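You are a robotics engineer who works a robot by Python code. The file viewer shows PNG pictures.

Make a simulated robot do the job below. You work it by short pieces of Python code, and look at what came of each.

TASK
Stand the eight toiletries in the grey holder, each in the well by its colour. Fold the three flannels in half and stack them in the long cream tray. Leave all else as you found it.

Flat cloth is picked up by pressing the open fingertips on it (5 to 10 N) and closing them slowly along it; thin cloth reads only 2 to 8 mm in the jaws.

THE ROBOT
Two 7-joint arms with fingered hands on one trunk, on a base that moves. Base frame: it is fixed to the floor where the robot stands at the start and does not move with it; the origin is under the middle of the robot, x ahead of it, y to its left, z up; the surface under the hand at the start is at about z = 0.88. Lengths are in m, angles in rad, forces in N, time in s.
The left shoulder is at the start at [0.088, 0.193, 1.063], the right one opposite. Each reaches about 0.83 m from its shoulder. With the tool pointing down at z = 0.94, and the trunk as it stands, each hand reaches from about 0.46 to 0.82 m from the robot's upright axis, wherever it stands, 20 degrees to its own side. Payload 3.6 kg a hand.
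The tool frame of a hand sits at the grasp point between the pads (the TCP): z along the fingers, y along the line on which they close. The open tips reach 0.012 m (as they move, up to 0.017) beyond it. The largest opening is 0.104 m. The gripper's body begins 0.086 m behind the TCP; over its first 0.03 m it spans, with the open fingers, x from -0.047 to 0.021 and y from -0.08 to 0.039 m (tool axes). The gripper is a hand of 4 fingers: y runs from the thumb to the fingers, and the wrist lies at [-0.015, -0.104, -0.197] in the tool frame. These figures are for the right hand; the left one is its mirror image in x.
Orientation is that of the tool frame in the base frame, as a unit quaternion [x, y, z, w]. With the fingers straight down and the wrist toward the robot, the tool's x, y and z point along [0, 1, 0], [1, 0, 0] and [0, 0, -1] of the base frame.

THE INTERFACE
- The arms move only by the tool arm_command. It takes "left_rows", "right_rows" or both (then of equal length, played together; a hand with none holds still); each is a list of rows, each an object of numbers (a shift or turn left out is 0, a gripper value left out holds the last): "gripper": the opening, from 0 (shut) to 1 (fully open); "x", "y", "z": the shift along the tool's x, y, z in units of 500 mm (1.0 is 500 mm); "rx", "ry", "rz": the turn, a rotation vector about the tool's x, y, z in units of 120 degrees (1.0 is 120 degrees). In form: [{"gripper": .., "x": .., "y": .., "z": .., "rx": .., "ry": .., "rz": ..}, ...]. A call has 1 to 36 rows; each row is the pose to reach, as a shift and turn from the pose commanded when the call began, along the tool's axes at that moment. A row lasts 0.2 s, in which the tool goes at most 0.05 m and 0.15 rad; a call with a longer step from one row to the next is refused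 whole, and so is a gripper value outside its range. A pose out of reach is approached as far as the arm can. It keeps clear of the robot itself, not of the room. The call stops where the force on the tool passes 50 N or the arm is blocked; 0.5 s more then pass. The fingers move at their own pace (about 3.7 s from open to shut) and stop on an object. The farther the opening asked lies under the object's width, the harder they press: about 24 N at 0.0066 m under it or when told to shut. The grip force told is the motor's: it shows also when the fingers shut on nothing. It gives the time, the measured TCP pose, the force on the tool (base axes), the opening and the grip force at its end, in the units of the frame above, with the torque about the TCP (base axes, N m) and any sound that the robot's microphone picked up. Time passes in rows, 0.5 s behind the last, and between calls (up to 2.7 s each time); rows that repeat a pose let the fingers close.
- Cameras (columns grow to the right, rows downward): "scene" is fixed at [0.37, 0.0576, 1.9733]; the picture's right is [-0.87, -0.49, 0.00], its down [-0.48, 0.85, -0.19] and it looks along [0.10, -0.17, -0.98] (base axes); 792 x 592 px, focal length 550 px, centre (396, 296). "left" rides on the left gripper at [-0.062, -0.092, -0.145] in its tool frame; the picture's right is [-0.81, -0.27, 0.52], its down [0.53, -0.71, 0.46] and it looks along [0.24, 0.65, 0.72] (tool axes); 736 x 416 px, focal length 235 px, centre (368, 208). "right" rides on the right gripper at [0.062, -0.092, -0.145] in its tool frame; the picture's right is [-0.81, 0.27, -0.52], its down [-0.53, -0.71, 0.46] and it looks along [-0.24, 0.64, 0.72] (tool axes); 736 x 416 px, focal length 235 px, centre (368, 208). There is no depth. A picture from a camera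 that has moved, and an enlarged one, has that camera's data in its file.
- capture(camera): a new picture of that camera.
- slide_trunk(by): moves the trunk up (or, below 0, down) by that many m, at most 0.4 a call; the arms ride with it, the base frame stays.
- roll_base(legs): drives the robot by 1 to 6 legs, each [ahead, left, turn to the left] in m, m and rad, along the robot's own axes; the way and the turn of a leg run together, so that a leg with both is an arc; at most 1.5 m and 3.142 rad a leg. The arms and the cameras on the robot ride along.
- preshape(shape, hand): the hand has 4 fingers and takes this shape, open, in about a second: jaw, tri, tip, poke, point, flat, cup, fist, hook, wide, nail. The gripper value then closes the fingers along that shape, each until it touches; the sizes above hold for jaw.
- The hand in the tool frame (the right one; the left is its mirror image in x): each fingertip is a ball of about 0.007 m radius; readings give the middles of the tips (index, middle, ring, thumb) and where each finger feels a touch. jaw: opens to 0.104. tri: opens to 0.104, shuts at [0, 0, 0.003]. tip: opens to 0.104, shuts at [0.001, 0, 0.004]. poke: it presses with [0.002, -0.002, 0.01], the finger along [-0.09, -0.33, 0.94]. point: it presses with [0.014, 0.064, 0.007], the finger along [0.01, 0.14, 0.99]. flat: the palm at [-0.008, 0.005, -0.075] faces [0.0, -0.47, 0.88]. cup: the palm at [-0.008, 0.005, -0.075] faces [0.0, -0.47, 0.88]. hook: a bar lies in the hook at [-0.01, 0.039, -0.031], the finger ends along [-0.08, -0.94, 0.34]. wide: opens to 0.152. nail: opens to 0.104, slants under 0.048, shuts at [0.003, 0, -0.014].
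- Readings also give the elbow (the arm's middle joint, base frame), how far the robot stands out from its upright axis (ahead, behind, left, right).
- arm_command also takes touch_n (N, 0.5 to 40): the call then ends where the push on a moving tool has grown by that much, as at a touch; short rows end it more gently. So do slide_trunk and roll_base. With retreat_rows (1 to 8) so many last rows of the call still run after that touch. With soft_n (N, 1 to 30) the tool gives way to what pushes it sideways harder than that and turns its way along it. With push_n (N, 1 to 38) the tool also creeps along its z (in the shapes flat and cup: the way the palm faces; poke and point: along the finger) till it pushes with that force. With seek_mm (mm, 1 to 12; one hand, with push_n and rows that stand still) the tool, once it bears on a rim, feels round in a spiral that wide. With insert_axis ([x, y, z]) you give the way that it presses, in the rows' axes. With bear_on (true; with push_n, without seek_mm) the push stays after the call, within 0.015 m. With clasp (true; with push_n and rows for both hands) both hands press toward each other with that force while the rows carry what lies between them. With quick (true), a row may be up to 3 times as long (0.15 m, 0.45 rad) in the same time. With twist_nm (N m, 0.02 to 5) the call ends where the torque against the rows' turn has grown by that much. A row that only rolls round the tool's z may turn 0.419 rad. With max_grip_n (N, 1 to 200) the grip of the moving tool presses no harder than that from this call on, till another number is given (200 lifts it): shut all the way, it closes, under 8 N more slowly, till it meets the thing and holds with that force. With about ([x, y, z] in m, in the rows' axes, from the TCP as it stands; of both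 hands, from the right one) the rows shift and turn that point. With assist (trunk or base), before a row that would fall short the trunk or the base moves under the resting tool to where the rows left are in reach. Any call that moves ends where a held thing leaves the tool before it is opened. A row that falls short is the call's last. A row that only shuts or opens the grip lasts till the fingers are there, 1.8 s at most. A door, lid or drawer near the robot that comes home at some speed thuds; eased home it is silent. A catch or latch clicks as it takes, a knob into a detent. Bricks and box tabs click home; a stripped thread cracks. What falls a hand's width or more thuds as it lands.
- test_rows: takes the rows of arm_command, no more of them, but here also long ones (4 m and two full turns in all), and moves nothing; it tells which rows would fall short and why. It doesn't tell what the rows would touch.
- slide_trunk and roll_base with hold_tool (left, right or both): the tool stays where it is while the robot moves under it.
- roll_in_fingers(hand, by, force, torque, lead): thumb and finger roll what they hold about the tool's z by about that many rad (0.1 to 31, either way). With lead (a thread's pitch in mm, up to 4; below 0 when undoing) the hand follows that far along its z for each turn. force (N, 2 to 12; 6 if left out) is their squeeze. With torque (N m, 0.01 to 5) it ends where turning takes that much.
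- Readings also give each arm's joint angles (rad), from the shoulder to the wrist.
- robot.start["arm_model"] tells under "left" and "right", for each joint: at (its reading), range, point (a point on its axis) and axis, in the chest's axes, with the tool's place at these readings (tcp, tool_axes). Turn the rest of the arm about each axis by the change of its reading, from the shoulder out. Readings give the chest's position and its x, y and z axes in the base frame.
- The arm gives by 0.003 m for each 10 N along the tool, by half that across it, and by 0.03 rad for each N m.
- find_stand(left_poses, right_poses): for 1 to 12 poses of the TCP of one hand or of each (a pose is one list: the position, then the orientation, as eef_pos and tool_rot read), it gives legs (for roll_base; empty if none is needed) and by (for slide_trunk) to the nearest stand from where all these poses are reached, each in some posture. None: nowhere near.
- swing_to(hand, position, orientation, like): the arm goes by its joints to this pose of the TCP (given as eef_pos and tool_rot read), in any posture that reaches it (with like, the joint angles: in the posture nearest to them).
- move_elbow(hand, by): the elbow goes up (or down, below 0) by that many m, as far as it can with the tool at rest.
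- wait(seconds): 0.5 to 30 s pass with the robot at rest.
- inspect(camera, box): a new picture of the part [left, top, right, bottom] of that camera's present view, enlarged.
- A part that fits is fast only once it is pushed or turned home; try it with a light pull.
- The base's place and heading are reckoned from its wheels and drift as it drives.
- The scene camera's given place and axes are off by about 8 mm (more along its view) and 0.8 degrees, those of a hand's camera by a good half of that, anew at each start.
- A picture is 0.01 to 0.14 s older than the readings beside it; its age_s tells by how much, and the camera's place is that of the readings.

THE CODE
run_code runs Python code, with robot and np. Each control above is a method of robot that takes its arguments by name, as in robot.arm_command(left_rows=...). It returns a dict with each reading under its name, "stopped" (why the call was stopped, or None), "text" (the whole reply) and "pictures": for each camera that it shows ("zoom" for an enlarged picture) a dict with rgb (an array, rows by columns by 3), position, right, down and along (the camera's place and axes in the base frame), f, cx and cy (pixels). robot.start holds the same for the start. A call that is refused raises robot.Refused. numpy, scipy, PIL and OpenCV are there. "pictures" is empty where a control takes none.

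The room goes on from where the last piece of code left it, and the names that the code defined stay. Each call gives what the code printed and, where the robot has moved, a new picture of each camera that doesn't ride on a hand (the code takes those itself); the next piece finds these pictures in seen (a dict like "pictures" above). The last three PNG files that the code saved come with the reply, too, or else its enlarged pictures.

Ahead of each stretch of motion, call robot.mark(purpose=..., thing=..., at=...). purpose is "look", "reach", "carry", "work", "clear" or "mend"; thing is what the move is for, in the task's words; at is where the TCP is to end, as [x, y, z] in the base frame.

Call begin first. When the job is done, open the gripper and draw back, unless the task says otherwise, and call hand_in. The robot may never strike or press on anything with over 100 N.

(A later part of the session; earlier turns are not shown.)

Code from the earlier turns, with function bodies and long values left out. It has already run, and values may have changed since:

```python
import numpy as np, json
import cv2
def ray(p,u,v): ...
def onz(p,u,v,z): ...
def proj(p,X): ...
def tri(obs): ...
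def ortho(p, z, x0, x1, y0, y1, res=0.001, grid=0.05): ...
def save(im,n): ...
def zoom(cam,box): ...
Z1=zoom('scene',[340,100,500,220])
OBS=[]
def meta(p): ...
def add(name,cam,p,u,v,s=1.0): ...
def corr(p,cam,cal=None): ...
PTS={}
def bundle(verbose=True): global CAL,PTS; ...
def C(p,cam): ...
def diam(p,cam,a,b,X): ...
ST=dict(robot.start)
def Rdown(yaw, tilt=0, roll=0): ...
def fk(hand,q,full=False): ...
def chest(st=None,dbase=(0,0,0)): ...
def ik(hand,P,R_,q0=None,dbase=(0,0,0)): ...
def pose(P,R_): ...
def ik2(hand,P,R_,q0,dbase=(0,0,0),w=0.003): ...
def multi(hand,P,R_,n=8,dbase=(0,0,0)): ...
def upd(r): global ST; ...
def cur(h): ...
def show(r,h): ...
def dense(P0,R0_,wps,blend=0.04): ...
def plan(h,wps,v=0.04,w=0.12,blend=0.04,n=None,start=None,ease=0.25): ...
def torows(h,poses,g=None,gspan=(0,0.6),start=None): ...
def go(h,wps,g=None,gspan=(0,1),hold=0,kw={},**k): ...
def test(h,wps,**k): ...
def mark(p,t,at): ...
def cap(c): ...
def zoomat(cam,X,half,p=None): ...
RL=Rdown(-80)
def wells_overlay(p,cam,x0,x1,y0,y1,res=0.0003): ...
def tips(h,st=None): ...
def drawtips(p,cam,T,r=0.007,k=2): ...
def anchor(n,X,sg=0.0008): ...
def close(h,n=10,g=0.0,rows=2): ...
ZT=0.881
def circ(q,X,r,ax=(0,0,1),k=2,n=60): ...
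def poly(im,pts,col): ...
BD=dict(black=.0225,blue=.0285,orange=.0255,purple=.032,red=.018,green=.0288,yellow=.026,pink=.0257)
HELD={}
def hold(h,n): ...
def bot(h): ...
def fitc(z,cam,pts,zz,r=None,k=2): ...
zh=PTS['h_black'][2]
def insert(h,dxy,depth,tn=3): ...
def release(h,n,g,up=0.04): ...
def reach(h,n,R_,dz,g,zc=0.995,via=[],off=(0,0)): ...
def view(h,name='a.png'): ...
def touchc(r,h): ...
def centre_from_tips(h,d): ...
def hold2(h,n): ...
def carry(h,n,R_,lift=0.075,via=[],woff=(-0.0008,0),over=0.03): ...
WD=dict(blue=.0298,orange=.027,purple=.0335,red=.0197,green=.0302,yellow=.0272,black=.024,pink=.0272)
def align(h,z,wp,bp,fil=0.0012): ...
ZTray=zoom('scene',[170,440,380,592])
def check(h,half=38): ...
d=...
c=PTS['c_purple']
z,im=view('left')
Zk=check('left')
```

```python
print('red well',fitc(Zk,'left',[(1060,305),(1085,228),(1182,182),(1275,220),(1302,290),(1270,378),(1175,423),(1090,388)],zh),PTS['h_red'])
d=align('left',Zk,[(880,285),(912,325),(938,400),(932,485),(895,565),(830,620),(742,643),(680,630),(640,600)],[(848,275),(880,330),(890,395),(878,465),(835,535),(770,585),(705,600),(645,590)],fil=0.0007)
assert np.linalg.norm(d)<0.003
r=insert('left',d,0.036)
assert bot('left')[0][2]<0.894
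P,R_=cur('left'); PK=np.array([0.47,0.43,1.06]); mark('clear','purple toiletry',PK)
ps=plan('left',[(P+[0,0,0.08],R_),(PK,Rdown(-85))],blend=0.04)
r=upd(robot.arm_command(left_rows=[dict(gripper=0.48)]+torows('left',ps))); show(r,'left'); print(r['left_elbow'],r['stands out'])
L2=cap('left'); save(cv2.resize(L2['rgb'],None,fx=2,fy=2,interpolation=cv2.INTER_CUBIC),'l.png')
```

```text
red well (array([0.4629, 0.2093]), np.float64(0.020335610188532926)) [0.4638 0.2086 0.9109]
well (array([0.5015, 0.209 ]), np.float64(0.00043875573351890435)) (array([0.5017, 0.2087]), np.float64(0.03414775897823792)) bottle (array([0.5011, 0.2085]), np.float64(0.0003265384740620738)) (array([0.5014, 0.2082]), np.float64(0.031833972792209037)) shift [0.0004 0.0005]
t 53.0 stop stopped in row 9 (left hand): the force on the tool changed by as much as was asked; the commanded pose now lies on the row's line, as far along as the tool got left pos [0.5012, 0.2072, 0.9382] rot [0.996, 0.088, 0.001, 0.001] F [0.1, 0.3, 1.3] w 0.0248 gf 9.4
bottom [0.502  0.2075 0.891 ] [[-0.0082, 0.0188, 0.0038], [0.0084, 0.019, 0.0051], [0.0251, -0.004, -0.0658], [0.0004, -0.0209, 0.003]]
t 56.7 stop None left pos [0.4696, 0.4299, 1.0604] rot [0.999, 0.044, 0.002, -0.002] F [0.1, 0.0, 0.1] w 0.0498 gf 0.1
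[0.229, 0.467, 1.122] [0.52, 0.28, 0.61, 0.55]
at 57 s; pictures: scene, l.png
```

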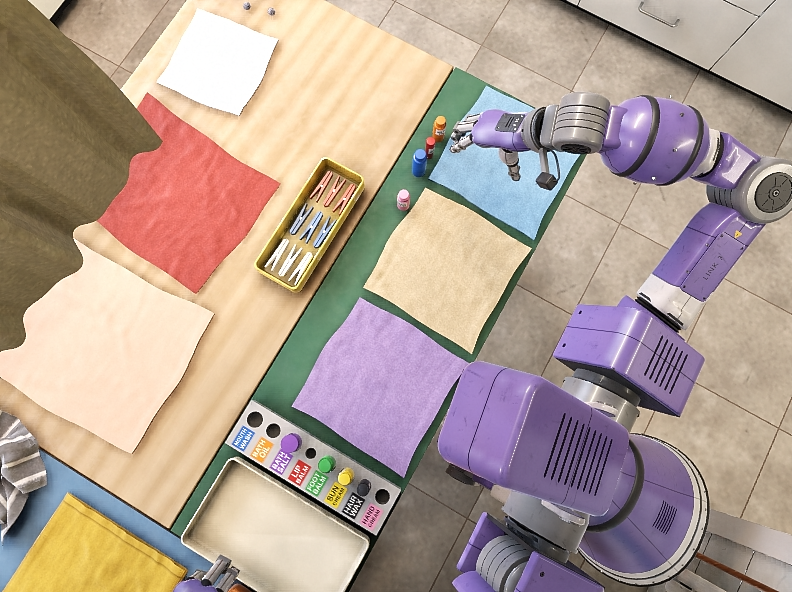

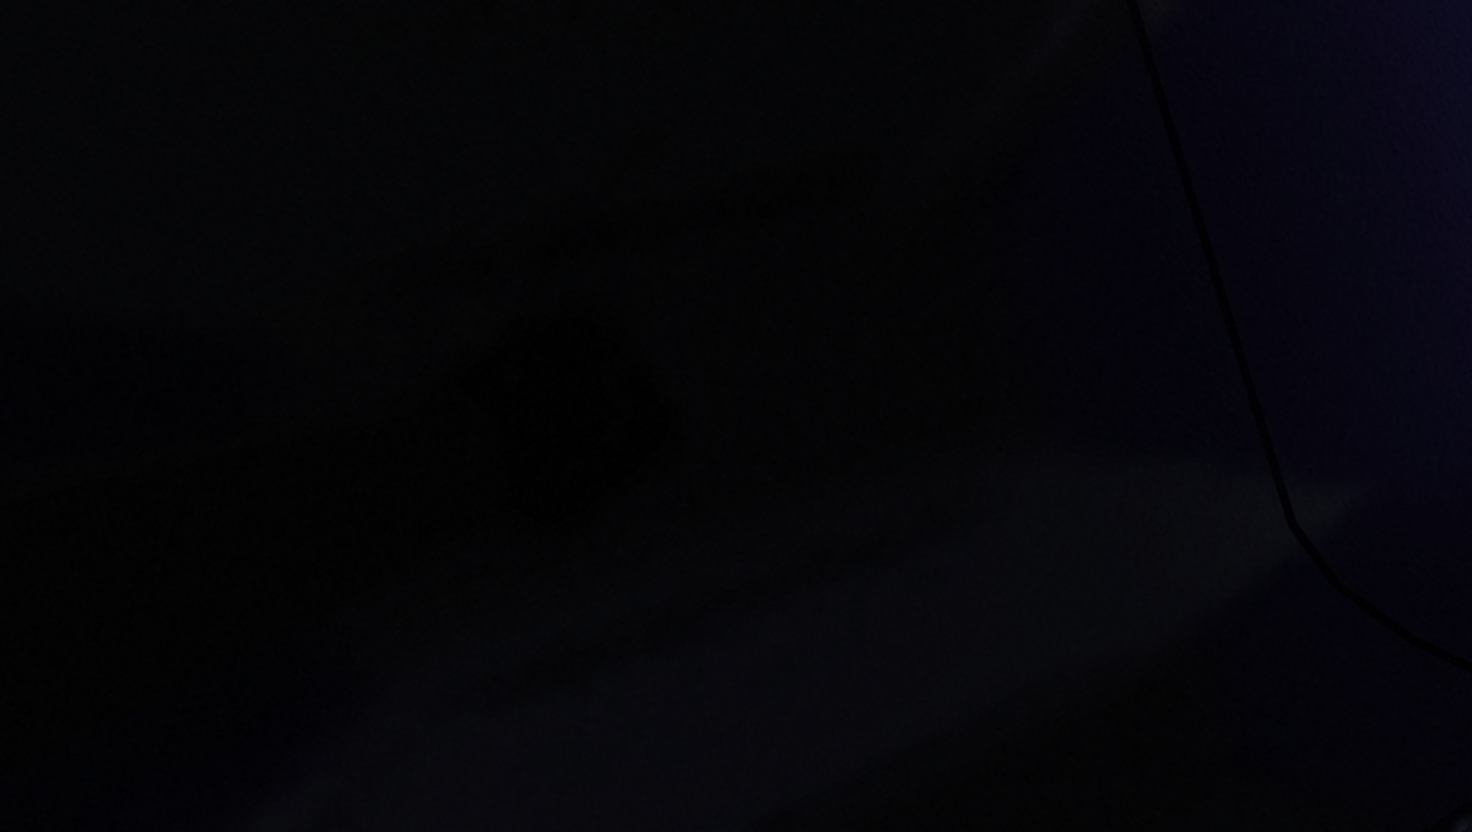

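```python
print(ST['left_joint angles'])
add('c_orange','scene',Z1,498,100)
cb=PTS['c_blue']
for zz in (.948,.952,.956): print(zz,onz(C(Z1,'scene'),498,100,zz))
print('orange base',onz(C(Z1,'scene'),486,180,ZT+0.002),'blue base',onz(C(Z1,'scene'),390,348,ZT+0.002),cb)
OBS.pop()
RB=Rdown(15); W=PTS['h_blue']
wps=[(cb+[0,0,0.05],RB),(cb-[0,0,0.02],RB),(cb+[0,0,0.05],RB),(W+[0,0,0.11],Rdown(55)),(W+[0,0,0.04],Rdown(55))]
ps=plan('right',wps,n=34,blend=0.01); print(robot.test_rows(right_rows=torows('right',ps))['text'])
for P,yw in ((cb+[0,0,0.05],15),(W+[0,0,0.1],55),(W+[0,0,0.04],55),(PTS['h_orange']+[0,0,0.04],75)):
    o=ik2('right',P,Rdown(yw),np.array([2.0,1.0,-1.1,1.6,1.5,-1.2,0.3]),w=0.03); print(np.round(o[0],2),o[1:])
```

```text
[2.512, 1.157, -1.365, 1.028, 2.131, -2.009, -1.3]
0.948 [ 0.5579 -0.4776  0.948 ]
0.952 [ 0.5571 -0.4755  0.952 ]
0.956 [ 0.5564 -0.4734  0.956 ]
orange base [ 0.557  -0.4762  0.883 ] blue base [ 0.5568 -0.3885  0.883 ] [ 0.5567 -0.3878  0.9619]
right hand would fall short: row 22, 23, 24, 25, 26, 27, 28, 29, 30, 31, 32, 33, 34 (row 22: joint 2 at its end (1 is at the shoulder); short by 0.019 m and 0.017 rad; another posture of the arm reaches the last pose; with assist the robot looks for a place from which the rows are in reach)
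right fingertips at the last pose, as now bent (base frame): [[0.615, 0.257, 0.948], [0.629, 0.248, 0.947], [0.643, 0.239, 0.951], [0.552, 0.158, 0.949]]
[ 2.14  1.26 -1.06  1.58  1.53 -1.41  0.05] (np.float64(1.8607632742584343e-07), np.float64(0.5995087012273617), array([ 0.2082, -0.4817,  1.0758]))
[ 2.41 -0.13 -1.43  0.93  1.61 -1.15  0.14] (np.float64(5.023387971439687e-05), np.float64(0.27053807305570626), array([ 0.3838, -0.1232,  1.1408]))
[ 2.34 -0.09 -1.55  1.04  1.59 -1.02  0.2 ] (np.float64(3.9027014298588434e-05), np.float64(0.3109532178568929), array([ 0.3911, -0.1353,  1.1184]))
[ 2.34 -0.04 -1.54  1.11  1.81 -1.02 -0.17] (np.float64(3.1083838028556014e-05), np.float64(0.3569548859860637), array([ 0.3936, -0.1495,  1.1177]))
at 57 s; pictures: scene
```

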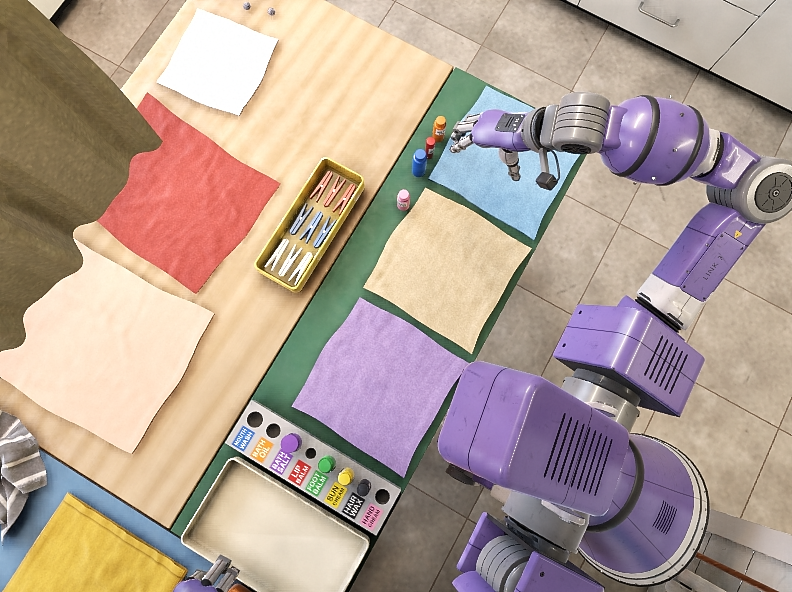

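```python
PTS['c_orange']=np.array([0.5571,-0.4757,0.952])
TA=cb+[0,0,0.06]
qT=ik2('right',TA,RB,np.array([2.0,1.15,-1.0,1.6,1.5,-1.3,0.1]),w=0.05)[0]; q0=np.array(ST['right_joint angles']); pc,Rc=chest(); print(qT)
for s in np.linspace(0,1,9):
    p,Rr,pts=fk('right',q0+(qT-q0)*s,True); print(np.round(Rc@p+pc,3),np.round((Rc@Rr)[:,2],2),np.round(Rc@pts[3]+pc,2))
```

```text
[ 2.2109  1.253  -1.116   1.565   1.5474 -1.4166  0.0496]
[ 0.435 -0.386  1.066] [ 0.  0. -1.] [ 0.06 -0.48  1.19]
[ 0.438 -0.412  1.058] [ 0.03  0.05 -1.  ] [ 0.06 -0.49  1.16]
[ 0.445 -0.429  1.046] [ 0.04  0.1  -0.99] [ 0.06 -0.5   1.13]
[ 0.457 -0.437  1.032] [ 0.05  0.13 -0.99] [ 0.08 -0.5   1.11]
[ 0.473 -0.437  1.02 ] [ 0.04  0.15 -0.99] [ 0.1  -0.51  1.09]
[ 0.493 -0.429  1.011] [ 0.03  0.15 -0.99] [ 0.12 -0.5   1.07]
[ 0.514 -0.417  1.008] [ 0.02  0.13 -0.99] [ 0.15 -0.5   1.07]
[ 0.536 -0.403  1.011] [ 0.    0.08 -1.  ] [ 0.18 -0.49  1.07]
[ 0.557 -0.388  1.022] [-0.  0. -1.] [ 0.21 -0.48  1.08]
at 57 s; pictures: none, as the robot has not moved
```

```python
mark('reach','blue toiletry',cb-[0,0,0.02])
r=upd(robot.preshape(shape='tri',hand='right'))
r=upd(robot.swing_to(hand='right',position=[float(v) for v in TA],orientation=[float(v) for v in RB.as_quat()],like=[float(v) for v in qT])); show(r,'right'); print(r['right_joint angles'],r['right_elbow'])
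wps=[(cb-[0,0,0.02],RB),(cb+[0,0,0.05],RB),(W+[0,0,0.11],Rdown(55)),(W+[0,0,0.04],Rdown(55))]
ps=plan('right',wps,n=34,blend=0.01); print(robot.test_rows(right_rows=torows('right',ps))['text'])
Zr=zoom('right',[230,170,450,330]); im=cv2.resize(Zr['rgb'],None,fx=2,fy=2,interpolation=cv2.INTER_CUBIC)
for n in ('blue','red','orange','pink'):
    c=PTS['c_'+n]; poly(im,circ(C(Zr,'right'),c,0.01),(255,255,0)); poly(im,circ(C(Zr,'right'),np.r_[c[:2],ZT],BD[n]/2),(255,255,0))
save(im,'a.png')
```

```text
t 60.1 stop None right pos [0.5566, -0.3878, 1.0218] rot [0.61, 0.792, -0.001, -0.001] F [-0.1, 0.1, 0.0] w 0.1022 gf 0.1
[2.149, 1.241, -1.035, 1.564, 1.522, -1.443, 0.052] [0.213, -0.48, 1.078]
every row is in reach
right fingertips at the last pose, as now bent (base frame): [[0.611, 0.259, 0.948], [0.625, 0.25, 0.947], [0.6, 0.187, 1.006], [0.55, 0.157, 0.949]]
at 60 s; pictures: scene, a.png
```

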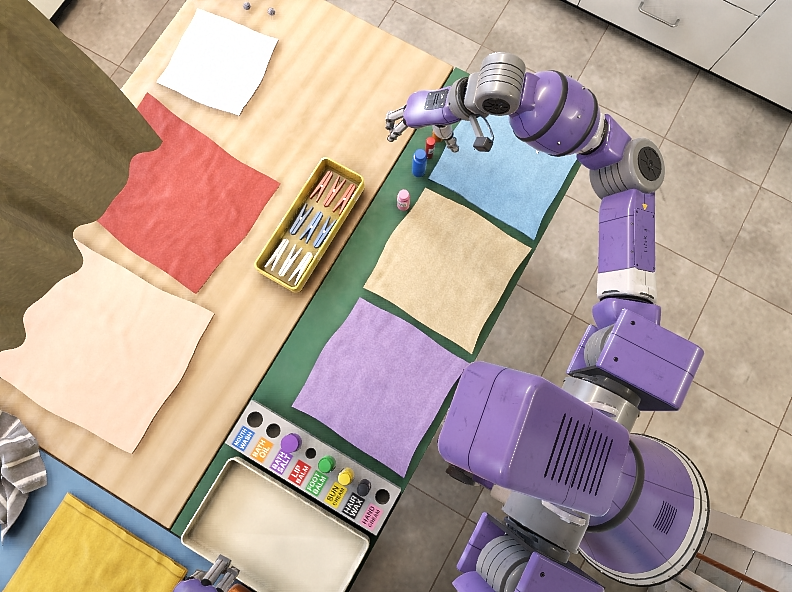

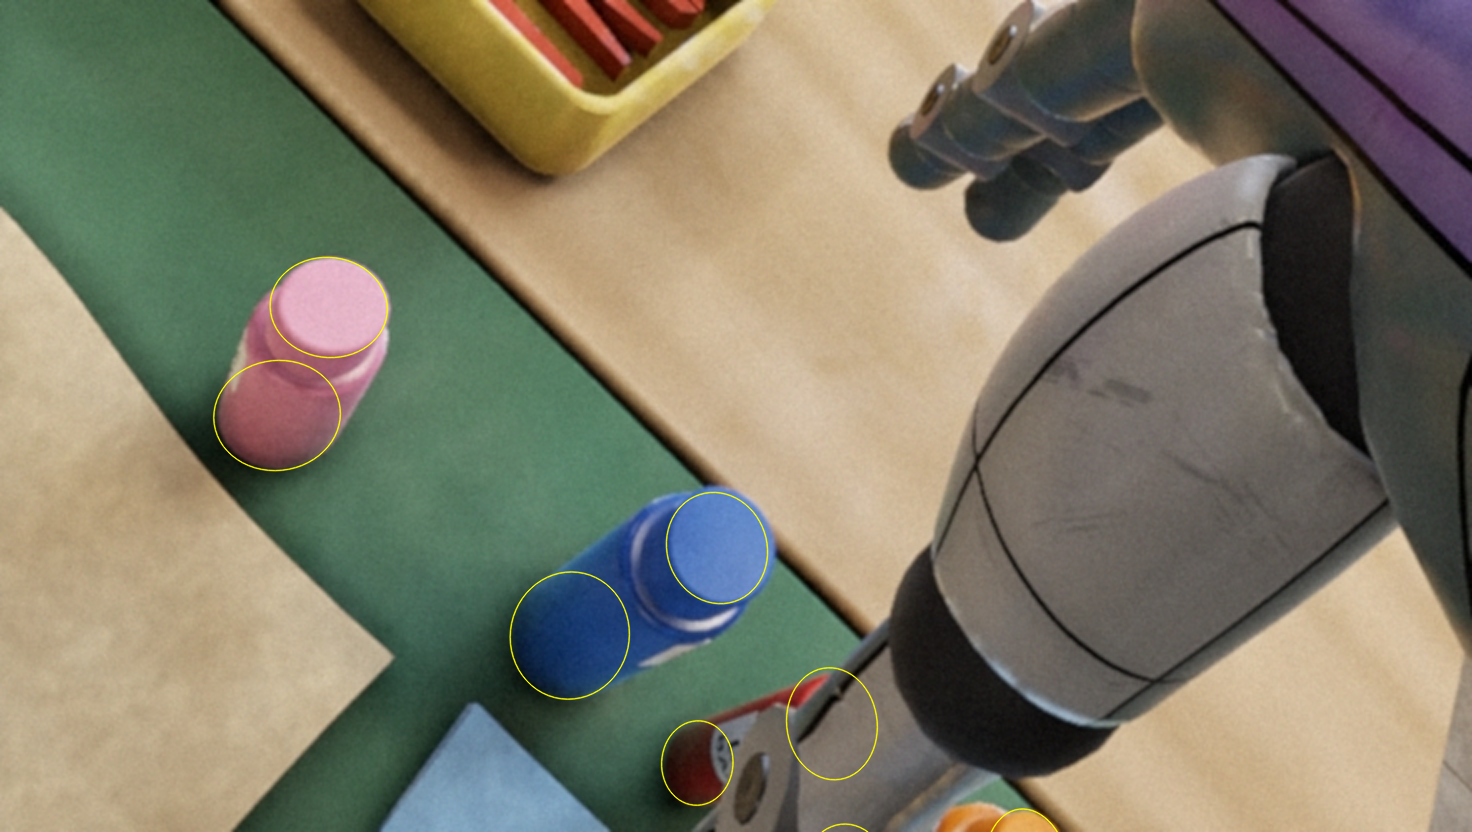

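```python
G=cb+[0.0004,-0.0003,-0.021]
go('right',[(G,RB)],g=0.43,n=9)
r=close('right'); hold2('right','blue')
assert 0.012<r['right_width']<0.03
carry('right','blue',Rdown(55),lift=0.085,over=0.035,woff=(0,0))
print(ST['right_joint angles'],ST['right_elbow'])
Zk=check('right')
```

```text
t 62.2 stop None right pos [0.5571, -0.3879, 0.9406] rot [0.607, 0.795, -0.001, 0.0] F [0.0, 0.2, 0.1] w 0.0444 gf 0.1
t 64.3 stop None right pos [0.5569, -0.3878, 0.9411] rot [0.607, 0.795, -0.001, 0.0] F [-0.1, 0.3, 0.3] w 0.0194 gf 8.3
[[0.0092, 0.0153, 0.004], [-0.0092, 0.0162, 0.0037], [-0.0253, -0.0064, -0.0609], [0.0003, -0.0214, 0.0031]] ['right_touch: [[0.0061, 0.0109, 0.0048], [-0.007, 0.0109, 0.0038], -, [0.0002, -0.0154, 0.0032]]']
centre by tips [-0.0009 -0.0017  0.0197]
('blue', array([-0.0008, -0.0016,  0.0601]), array([-0.0009, -0.0017, -0.0208])) [-0.0012 -0.0013 -0.0208]
t 69.5 stop None right pos [0.5876, 0.2084, 0.9795] rot [0.301, 0.954, 0.002, 0.001] F [0.1, 0.4, -0.3] w 0.0206 gf 10.0
[2.36, -0.113, -1.48, 0.984, 1.583, -1.087, 0.173] [0.388, -0.129, 1.127]
bottom [0.5875 0.2068 0.9194] well [0.5859 0.2064 0.9109] diff [-0.0016 -0.0005 -0.0085]
at 70 s; pictures: scene, right_chk.png
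```

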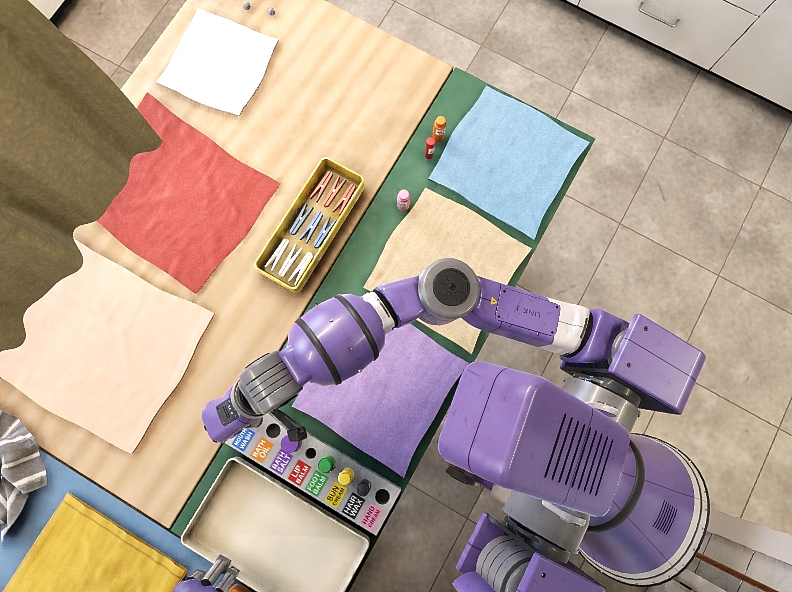

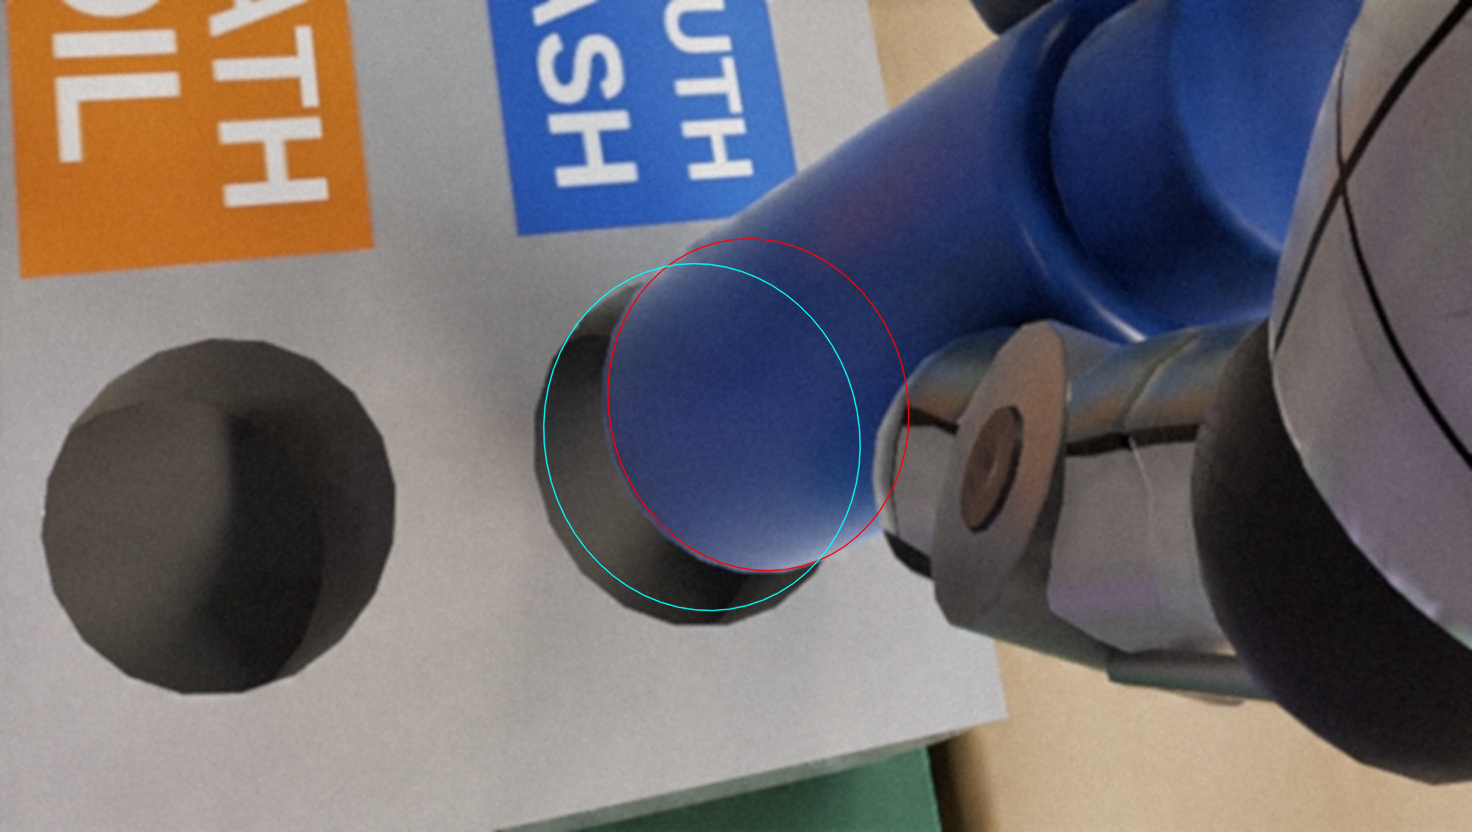

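```python
print('orange well',fitc(Zk,'right',[(42,525),(70,430),(160,355),(230,338),(315,360),(380,432),(396,500),(370,600),(285,678),(210,695),(100,655)],zh),PTS['h_orange'])
d=align('right',Zk,[(632,284),(562,343),(535,425),(540,490),(575,562),(625,605),(700,627),(775,608),(815,573)],[(628,305),(604,370),(608,440),(640,505),(690,552),(760,575),(815,565)])
assert np.linalg.norm(d)<0.0035
r=insert('right',d,0.037)
assert bot('right')[0][2]<0.894
release('right','blue',0.42,up=0.05)
c=PTS['c_orange']; RO=Rdown(15)
G=reach('right','orange',RO,0.020,0.42,zc=1.005,off=(0.0004,0))
z,im=view('right'); poly(im,circ(C(z,'right'),c,0.01),(255,255,0)); poly(im,circ(C(z,'right'),np.r_[c[:2],ZT],0.0126),(255,255,0)); save(im,'a.png')
print(ST['right_joint angles'])
```

```text
orange well (array([0.5445, 0.2063]), np.float64(0.02701894089673768)) [0.5454 0.2072 0.9108]
well (array([0.5849, 0.2053]), np.float64(0.000272018805679888)) (array([0.5851, 0.2054]), np.float64(0.030217814741653987)) bottle (array([0.5862, 0.2063]), np.float64(0.00025470518106197014)) (array([0.5867, 0.2066]), np.float64(0.02834142180215437)) shift [-0.0013 -0.001 ]
t 72.0 stop stopped in row 10 (right hand): the force on the tool changed by as much as was asked; the commanded pose now lies on the row's line, as far along as the tool got right pos [0.5856, 0.2067, 0.9504] rot [0.301, 0.954, 0.002, 0.002] F [0.1, 0.5, 0.4] w 0.0211 gf 10.2
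bottom [0.5856 0.2051 0.8903] [[0.0089, 0.0148, 0.0035], [-0.0086, 0.0158, 0.0039], [-0.0246, -0.0037, -0.0663], [0.0001, -0.0193, 0.0025]]
t 74.2 stop None right pos [0.5857, 0.2067, 0.9999] rot [0.301, 0.954, 0.002, 0.001] F [0.2, 0.2, 0.0] w 0.0433 gf 0.0
t 79.5 stop None right pos [0.5571, -0.476, 0.9325] rot [0.609, 0.793, 0.001, 0.001] F [0.3, 0.5, 0.2] w 0.0433 gf 0.0
off [-0.0004 -0.0003  0.0005]
[2.25, 1.374, -1.461, 1.391, 1.714, -1.127, -0.267]
at 80 s; pictures: scene, a.png
```

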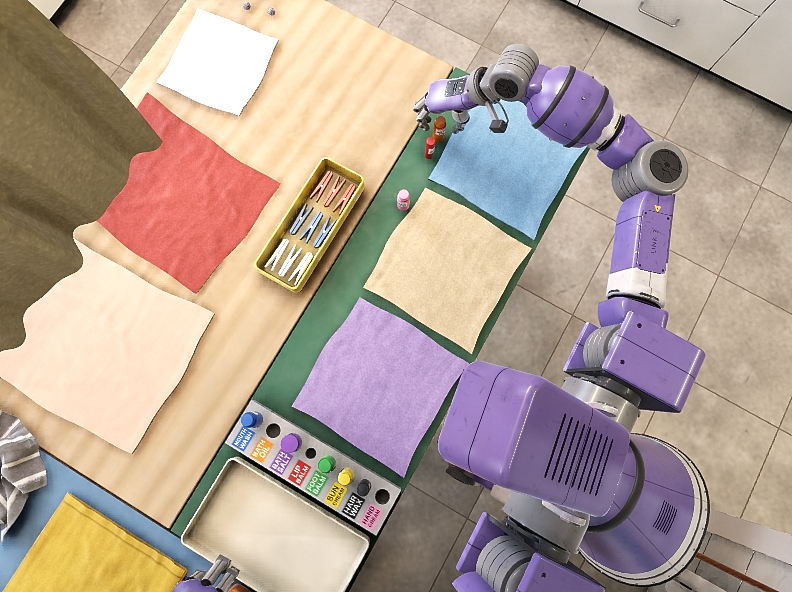

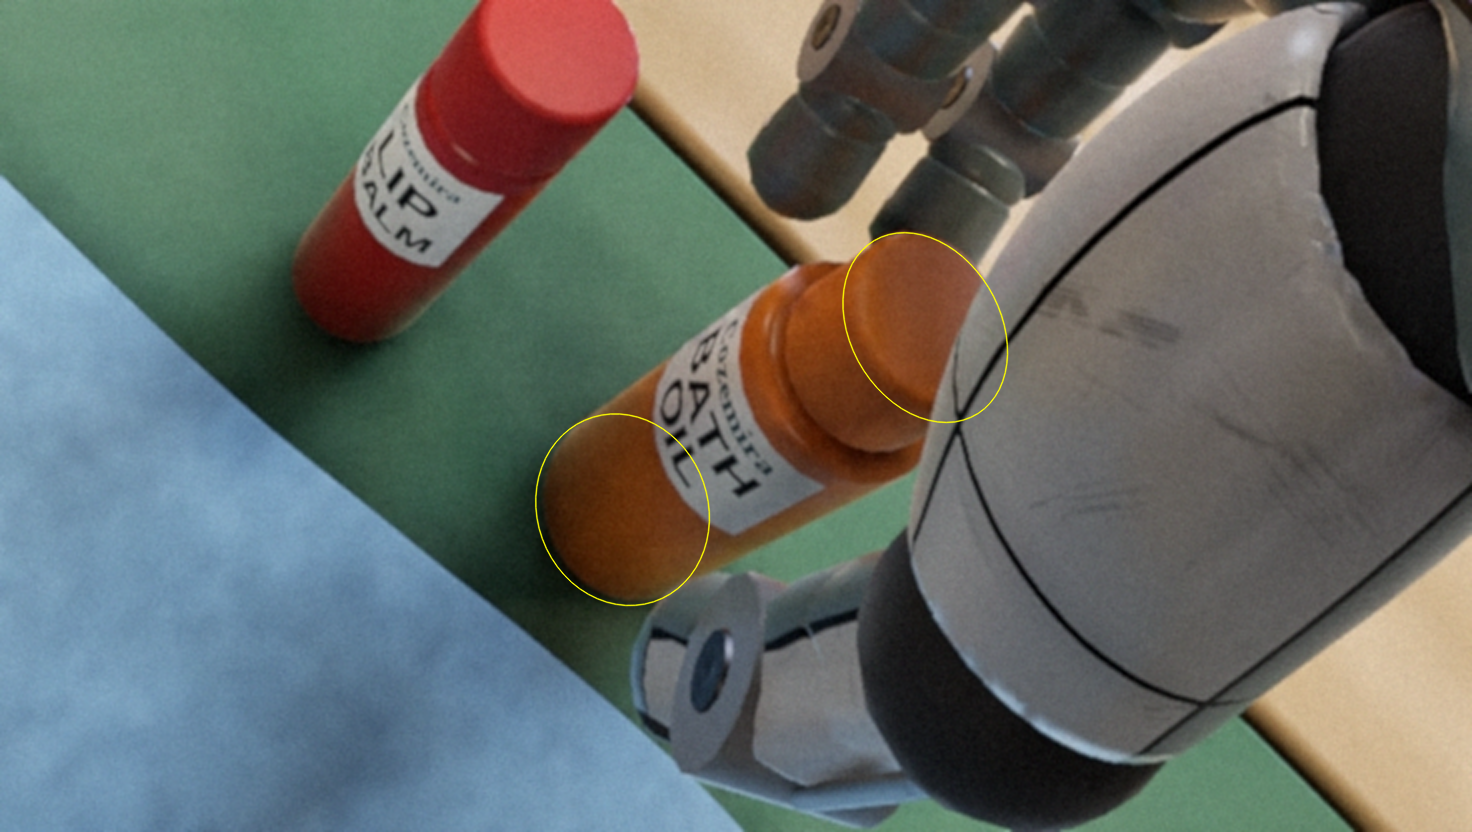

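```python
W=PTS['h_orange']; P,R_=cur('right')
test('right',[(P+[0,0,0.085],R_),(W+[0,0,0.1],Rdown(85)),(W+[0,0,0.03],Rdown(85))])
r=close('right'); hold2('right','orange')
assert 0.01<r['right_width']<0.03
carry('right','orange',Rdown(85),lift=0.085,over=0.04,woff=(-0.0005,-0.0005))
print(ST['right_joint angles'],ST['right_elbow'])
Zk=check('right')
```

```text
every row is in reach
right fingertips at the last pose, as now bent (base frame): [[0.539, 0.236, 0.936], [0.557, 0.236, 0.936], [0.57, 0.199, 0.995], [0.543, 0.178, 0.937]]
t 81.8 stop None right pos [0.5572, -0.4758, 0.9331] rot [0.609, 0.793, 0.001, 0.001] F [0.4, 0.7, 0.5] w 0.0156 gf 7.3
[[0.0088, 0.0142, 0.0038], [-0.0089, 0.0148, 0.0043], [-0.0254, -0.0067, -0.0624], [-0.0004, -0.0185, 0.0033]] ['right_touch: [[0.0064, 0.01, 0.0045], [-0.0063, 0.0099, 0.0033], -, [-0.0007, -0.0131, 0.0034]]']
centre by tips [-0.0006 -0.0008  0.0177]
('orange', array([-0.0005, -0.001 ,  0.0521]), array([-0.0006, -0.0008, -0.0189])) [-0.0005 -0.0009 -0.0189]
t 87.6 stop None right pos [0.5447, 0.2084, 0.9687] rot [0.043, 0.999, 0.0, 0.0] F [0.2, 0.0, 0.0] w 0.0156 gf 6.9
[2.353, -0.096, -1.513, 0.967, 1.967, -1.115, -0.456] [0.39, -0.134, 1.124]
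bottom [0.5452 0.2074 0.9166] well [0.5454 0.2072 0.9108] diff [ 0.0002 -0.0002 -0.0058]
at 88 s; pictures: scene, right_chk.png
```

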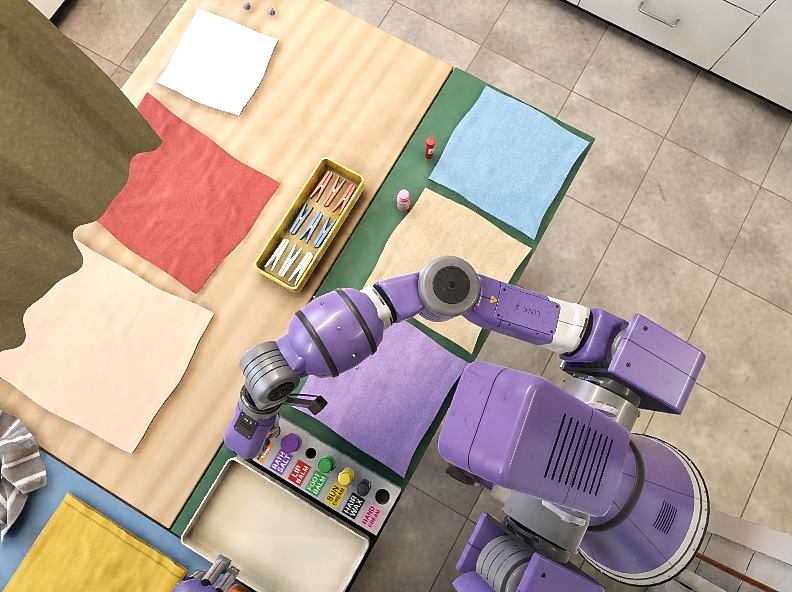

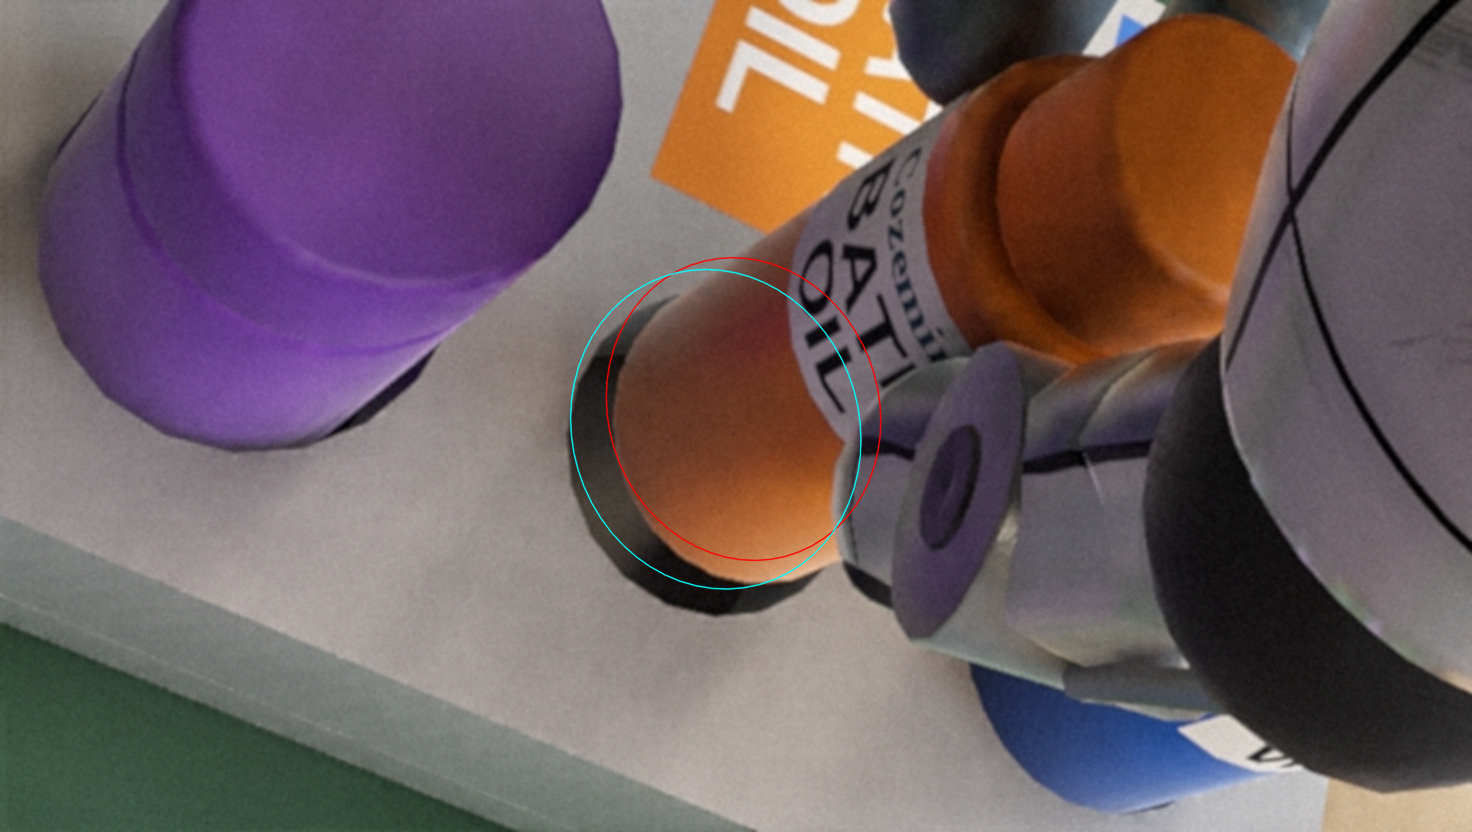

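```python
d=align('right',Zk,[(670,297),(615,325),(578,372),(566,435),(578,505),(612,565),(665,604),(722,616),(780,604),(815,576)],[(650,322),(620,375),(614,430),(630,490),(670,545),(720,575),(770,582),(815,570)])
assert np.linalg.norm(d)<0.0035
r=insert('right',d,0.036)
assert bot('right')[0][2]<0.894
release('right','orange',0.36,up=0.055)
c=PTS['c_red']; RO=Rdown(50)
G=reach('right','red',RO,0.009,0.36,zc=1.0,off=(0.0004,0))
z,im=view('right'); poly(im,circ(C(z,'right'),c,0.009),(255,255,0)); poly(im,circ(C(z,'right'),np.r_[c[:2],ZT],0.009),(255,255,0)); save(im,'a.png')
print(ST['right_joint angles'])
```

```text
well (array([0.5456, 0.2051]), np.float64(0.00026598317245785444)) (array([0.5457, 0.2052]), np.float64(0.027179824528271744)) bottle (array([0.5458, 0.2053]), np.float64(0.00013372123905464398)) (array([0.5459, 0.2055]), np.float64(0.024890016141372928)) shift [-0.0002 -0.0002]
t 90.0 stop stopped in row 9 (right hand): the force on the tool changed by as much as was asked; the commanded pose now lies on the row's line, as far along as the tool got right pos [0.5438, 0.2077, 0.9425] rot [0.043, 0.999, -0.001, 0.0] F [-0.1, 0.2, 0.7] w 0.0167 gf 8.0
bottom [0.5443 0.2066 0.8904] [[0.0091, 0.0129, 0.0047], [-0.0086, 0.0143, 0.0025], [-0.0242, -0.0039, -0.0657], [-0.0004, -0.0185, 0.0033]]
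t 92.1 stop None right pos [0.5441, 0.2078, 0.9971] rot [0.043, 0.999, 0.0, 0.0] F [0.0, 0.4, 0.3] w 0.0374 gf 0.1
t 97.2 stop None right pos [0.5544, -0.4301, 0.9375] rot [0.343, 0.939, -0.001, -0.001] F [0.1, 0.5, 0.4] w 0.0376 gf 0.0
off [-0.0007 -0.0006  0.0013]
[2.262, 1.23, -1.457, 1.185, 2.032, -1.368, -0.92]
at 97 s; pictures: scene, a.png
```

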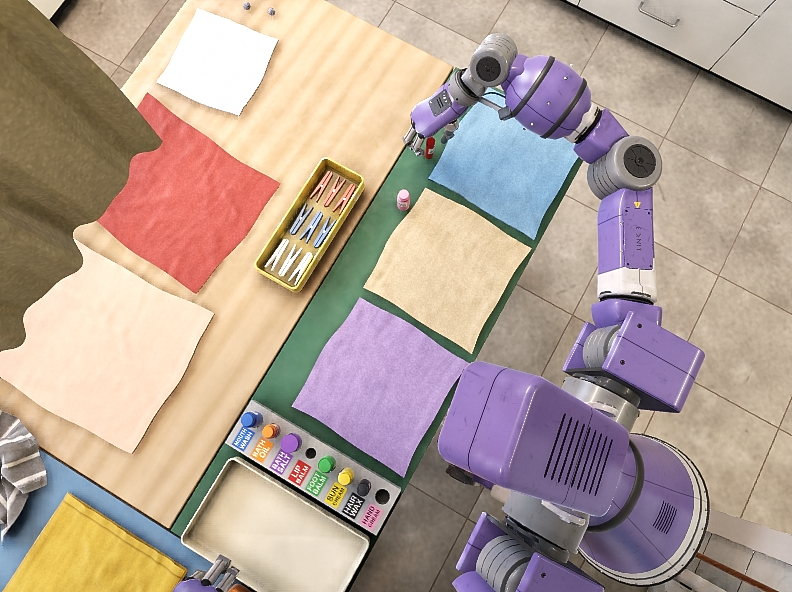

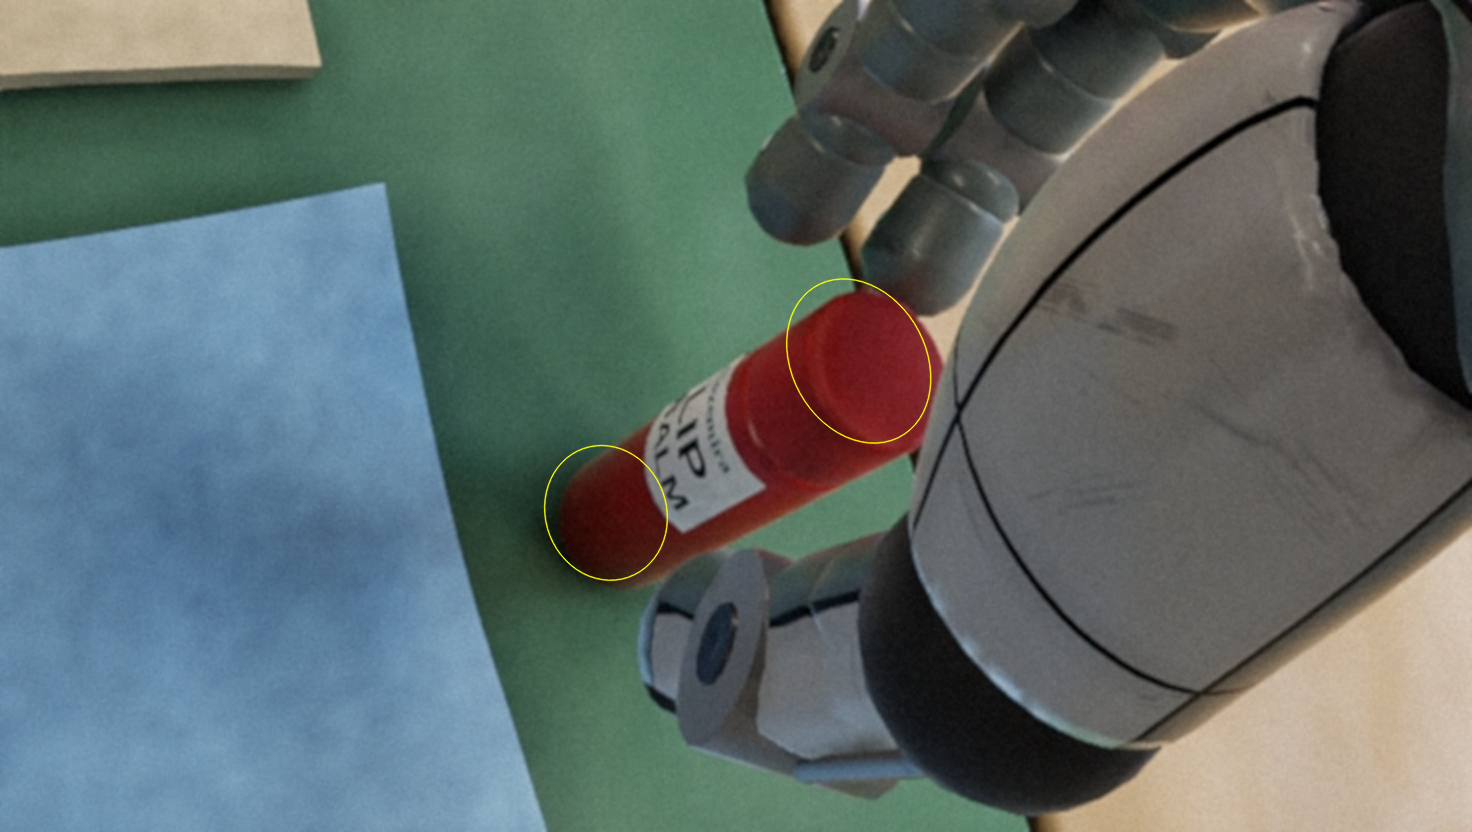

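```python
q=C(z,'right'); c1=onz(q,880/2,366/2,0.9452); c2=onz(q,618/2,521/2,ZT+0.001); print(c1,c2)
P,R_=cur('right'); tg=np.r_[(c1[:2]+c2[:2])/2,P[2]-0.001]; PTS['c_red'][:2]=tg[:2]
rows=torows('right',[(tg,R_)]*3); rows[1]['gripper']=0.0
r=upd(robot.arm_command(right_rows=rows,max_grip_n=10)); show(r,'right'); print(r['right_fingertips'],touchc(r,'right'))
hold2('right','red')
assert touchc(r,'right') is not None and len(touchc(r,'right'))>=3
carry('right','red',Rdown(90),lift=0.075,over=0.04,woff=(0.0,-0.0005))
print(ST['right_joint angles'],ST['right_elbow'])
Zk=check('right')
```

```text
[ 0.5569 -0.4307  0.9452] [ 0.5554 -0.4312  0.882 ]
t 99.5 stop None right pos [0.5562, -0.4302, 0.9365] rot [0.343, 0.939, -0.001, -0.001] F [0.0, 0.5, 0.2] w 0.01 gf 8.5
[[0.0094, 0.0109, 0.0039], [-0.0088, 0.0138, 0.0043], [-0.0244, -0.0063, -0.0626], [0.0001, -0.0132, 0.0027]] [[ 0.005   0.0079  0.0041]
 [-0.0057  0.0103  0.0042]
 [ 0.0001 -0.0069  0.0027]]
centre by tips [-0.0015  0.0012  0.0145]
('red', array([-0.0015,  0.0014,  0.0555]), array([-0.0015,  0.0012, -0.0087])) [ 0.002   0.0007 -0.0087]
t 105.0 stop None right pos [0.4618, 0.206, 0.9727] rot [-0.001, 1.0, 0.001, 0.001] F [0.1, 0.2, -0.1] w 0.0095 gf 10.7
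[2.375, 0.031, -1.499, 1.389, 1.892, -1.049, -0.227] [0.393, -0.173, 1.132]
bottom [0.4634 0.2075 0.9172] well [0.4638 0.2086 0.9109] diff [ 0.0003  0.0011 -0.0064]
at 105 s; pictures: scene, right_chk.png
```

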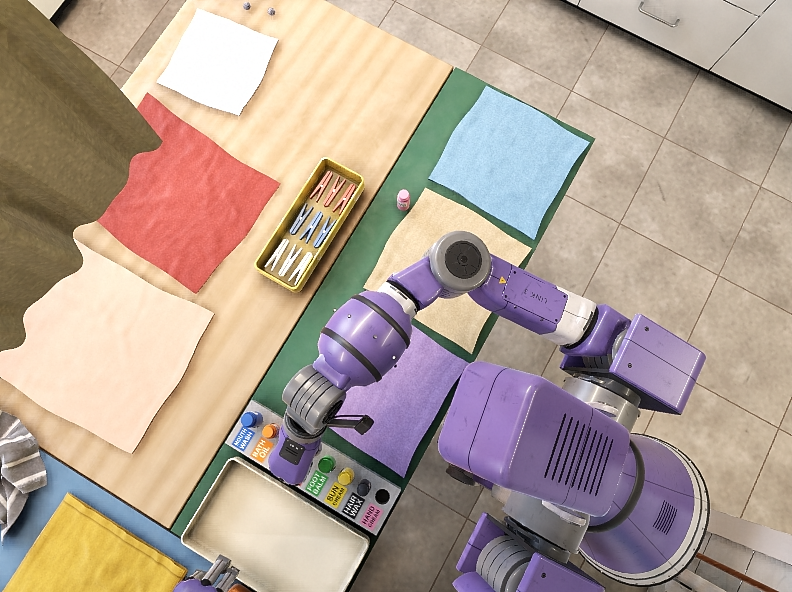

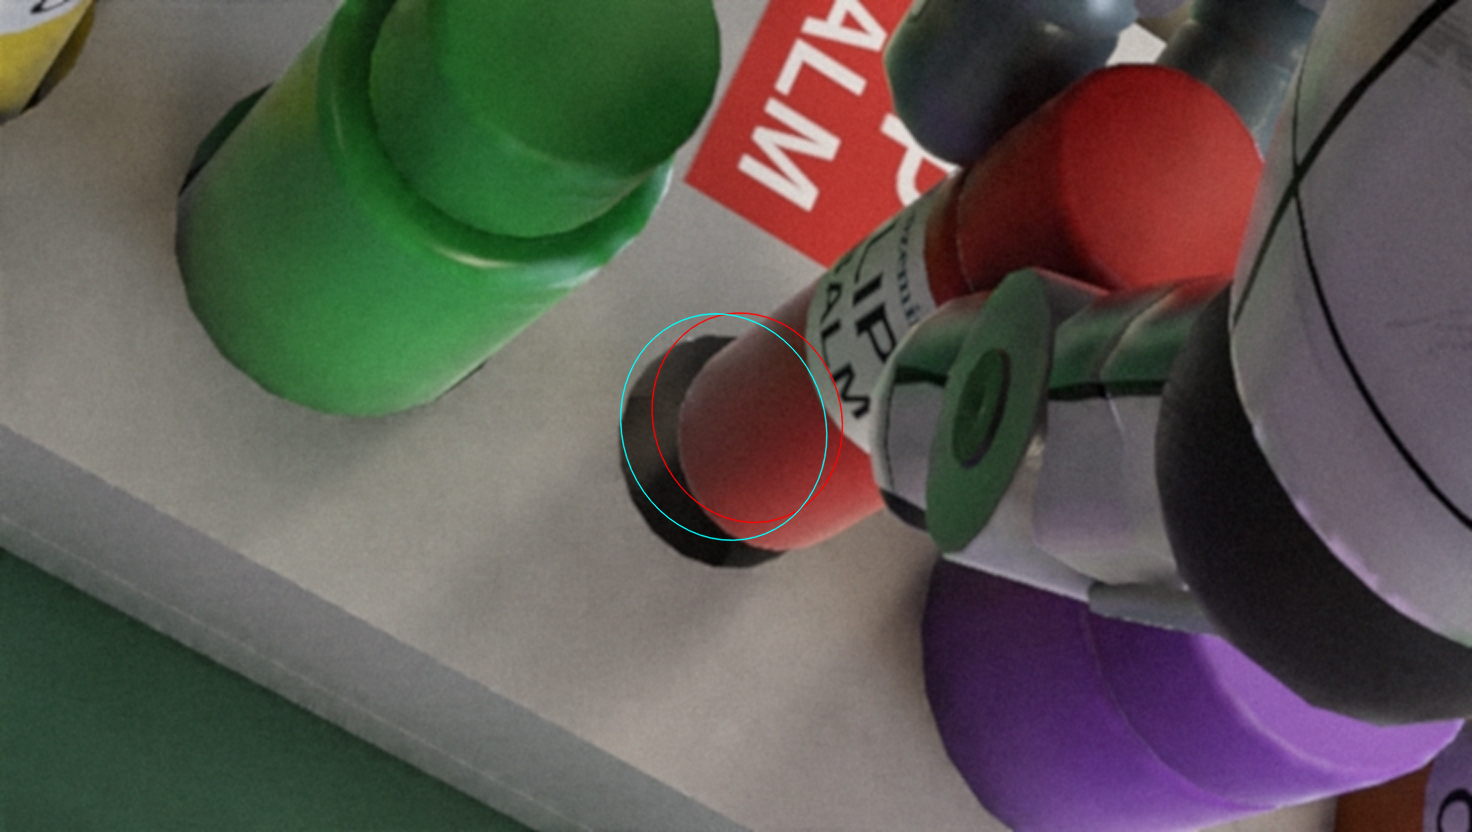

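```python
WD['red']=0.0200
d=align('right',Zk,[(730,337),(692,340),(650,365),(624,405),(620,455),(637,510),(677,552),(725,568),(775,557)],[(700,372),(682,405),(679,445),(692,490),(725,530),(770,550),(810,545)],fil=0.0008)
assert np.linalg.norm(d)<0.0035
r=insert('right',d,0.036); print(touchc(r,'right'))
Zk=check('right')
```

```text
well (array([0.4647, 0.2066]), np.float64(0.0001063770017804954)) (array([0.4647, 0.2066]), np.float64(0.01997199546953881)) bottle (array([0.4661, 0.2059]), np.float64(0.00021094452665223508)) (array([0.4663, 0.2062]), np.float64(0.017853776788170836)) shift [-0.0014  0.0008]
t 107.4 stop stopped in row 9 (right hand): the force on the tool changed by as much as was asked; the commanded pose now lies on the row's line, as far along as the tool got right pos [0.4603, 0.2071, 0.9458] rot [-0.001, 1.0, 0.001, 0.001] F [0.0, 0.2, 0.9] w 0.0107 gf 10.3
bottom [0.4619 0.2086 0.8903] [[0.0081, 0.0105, 0.0046], [-0.0085, 0.0131, 0.0028], [-0.0256, -0.0047, -0.0662], [-0.0007, -0.0124, 0.0036]]
[[ 0.005   0.007   0.0027]
 [-0.0071  0.0081  0.0032]
 [ 0.0003 -0.0071  0.0031]]
bottom [0.4619 0.2086 0.8903] well [0.4638 0.2086 0.9109] diff [0.0018 0.     0.0205]
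at 107 s; pictures: scene, right_chk.png
```

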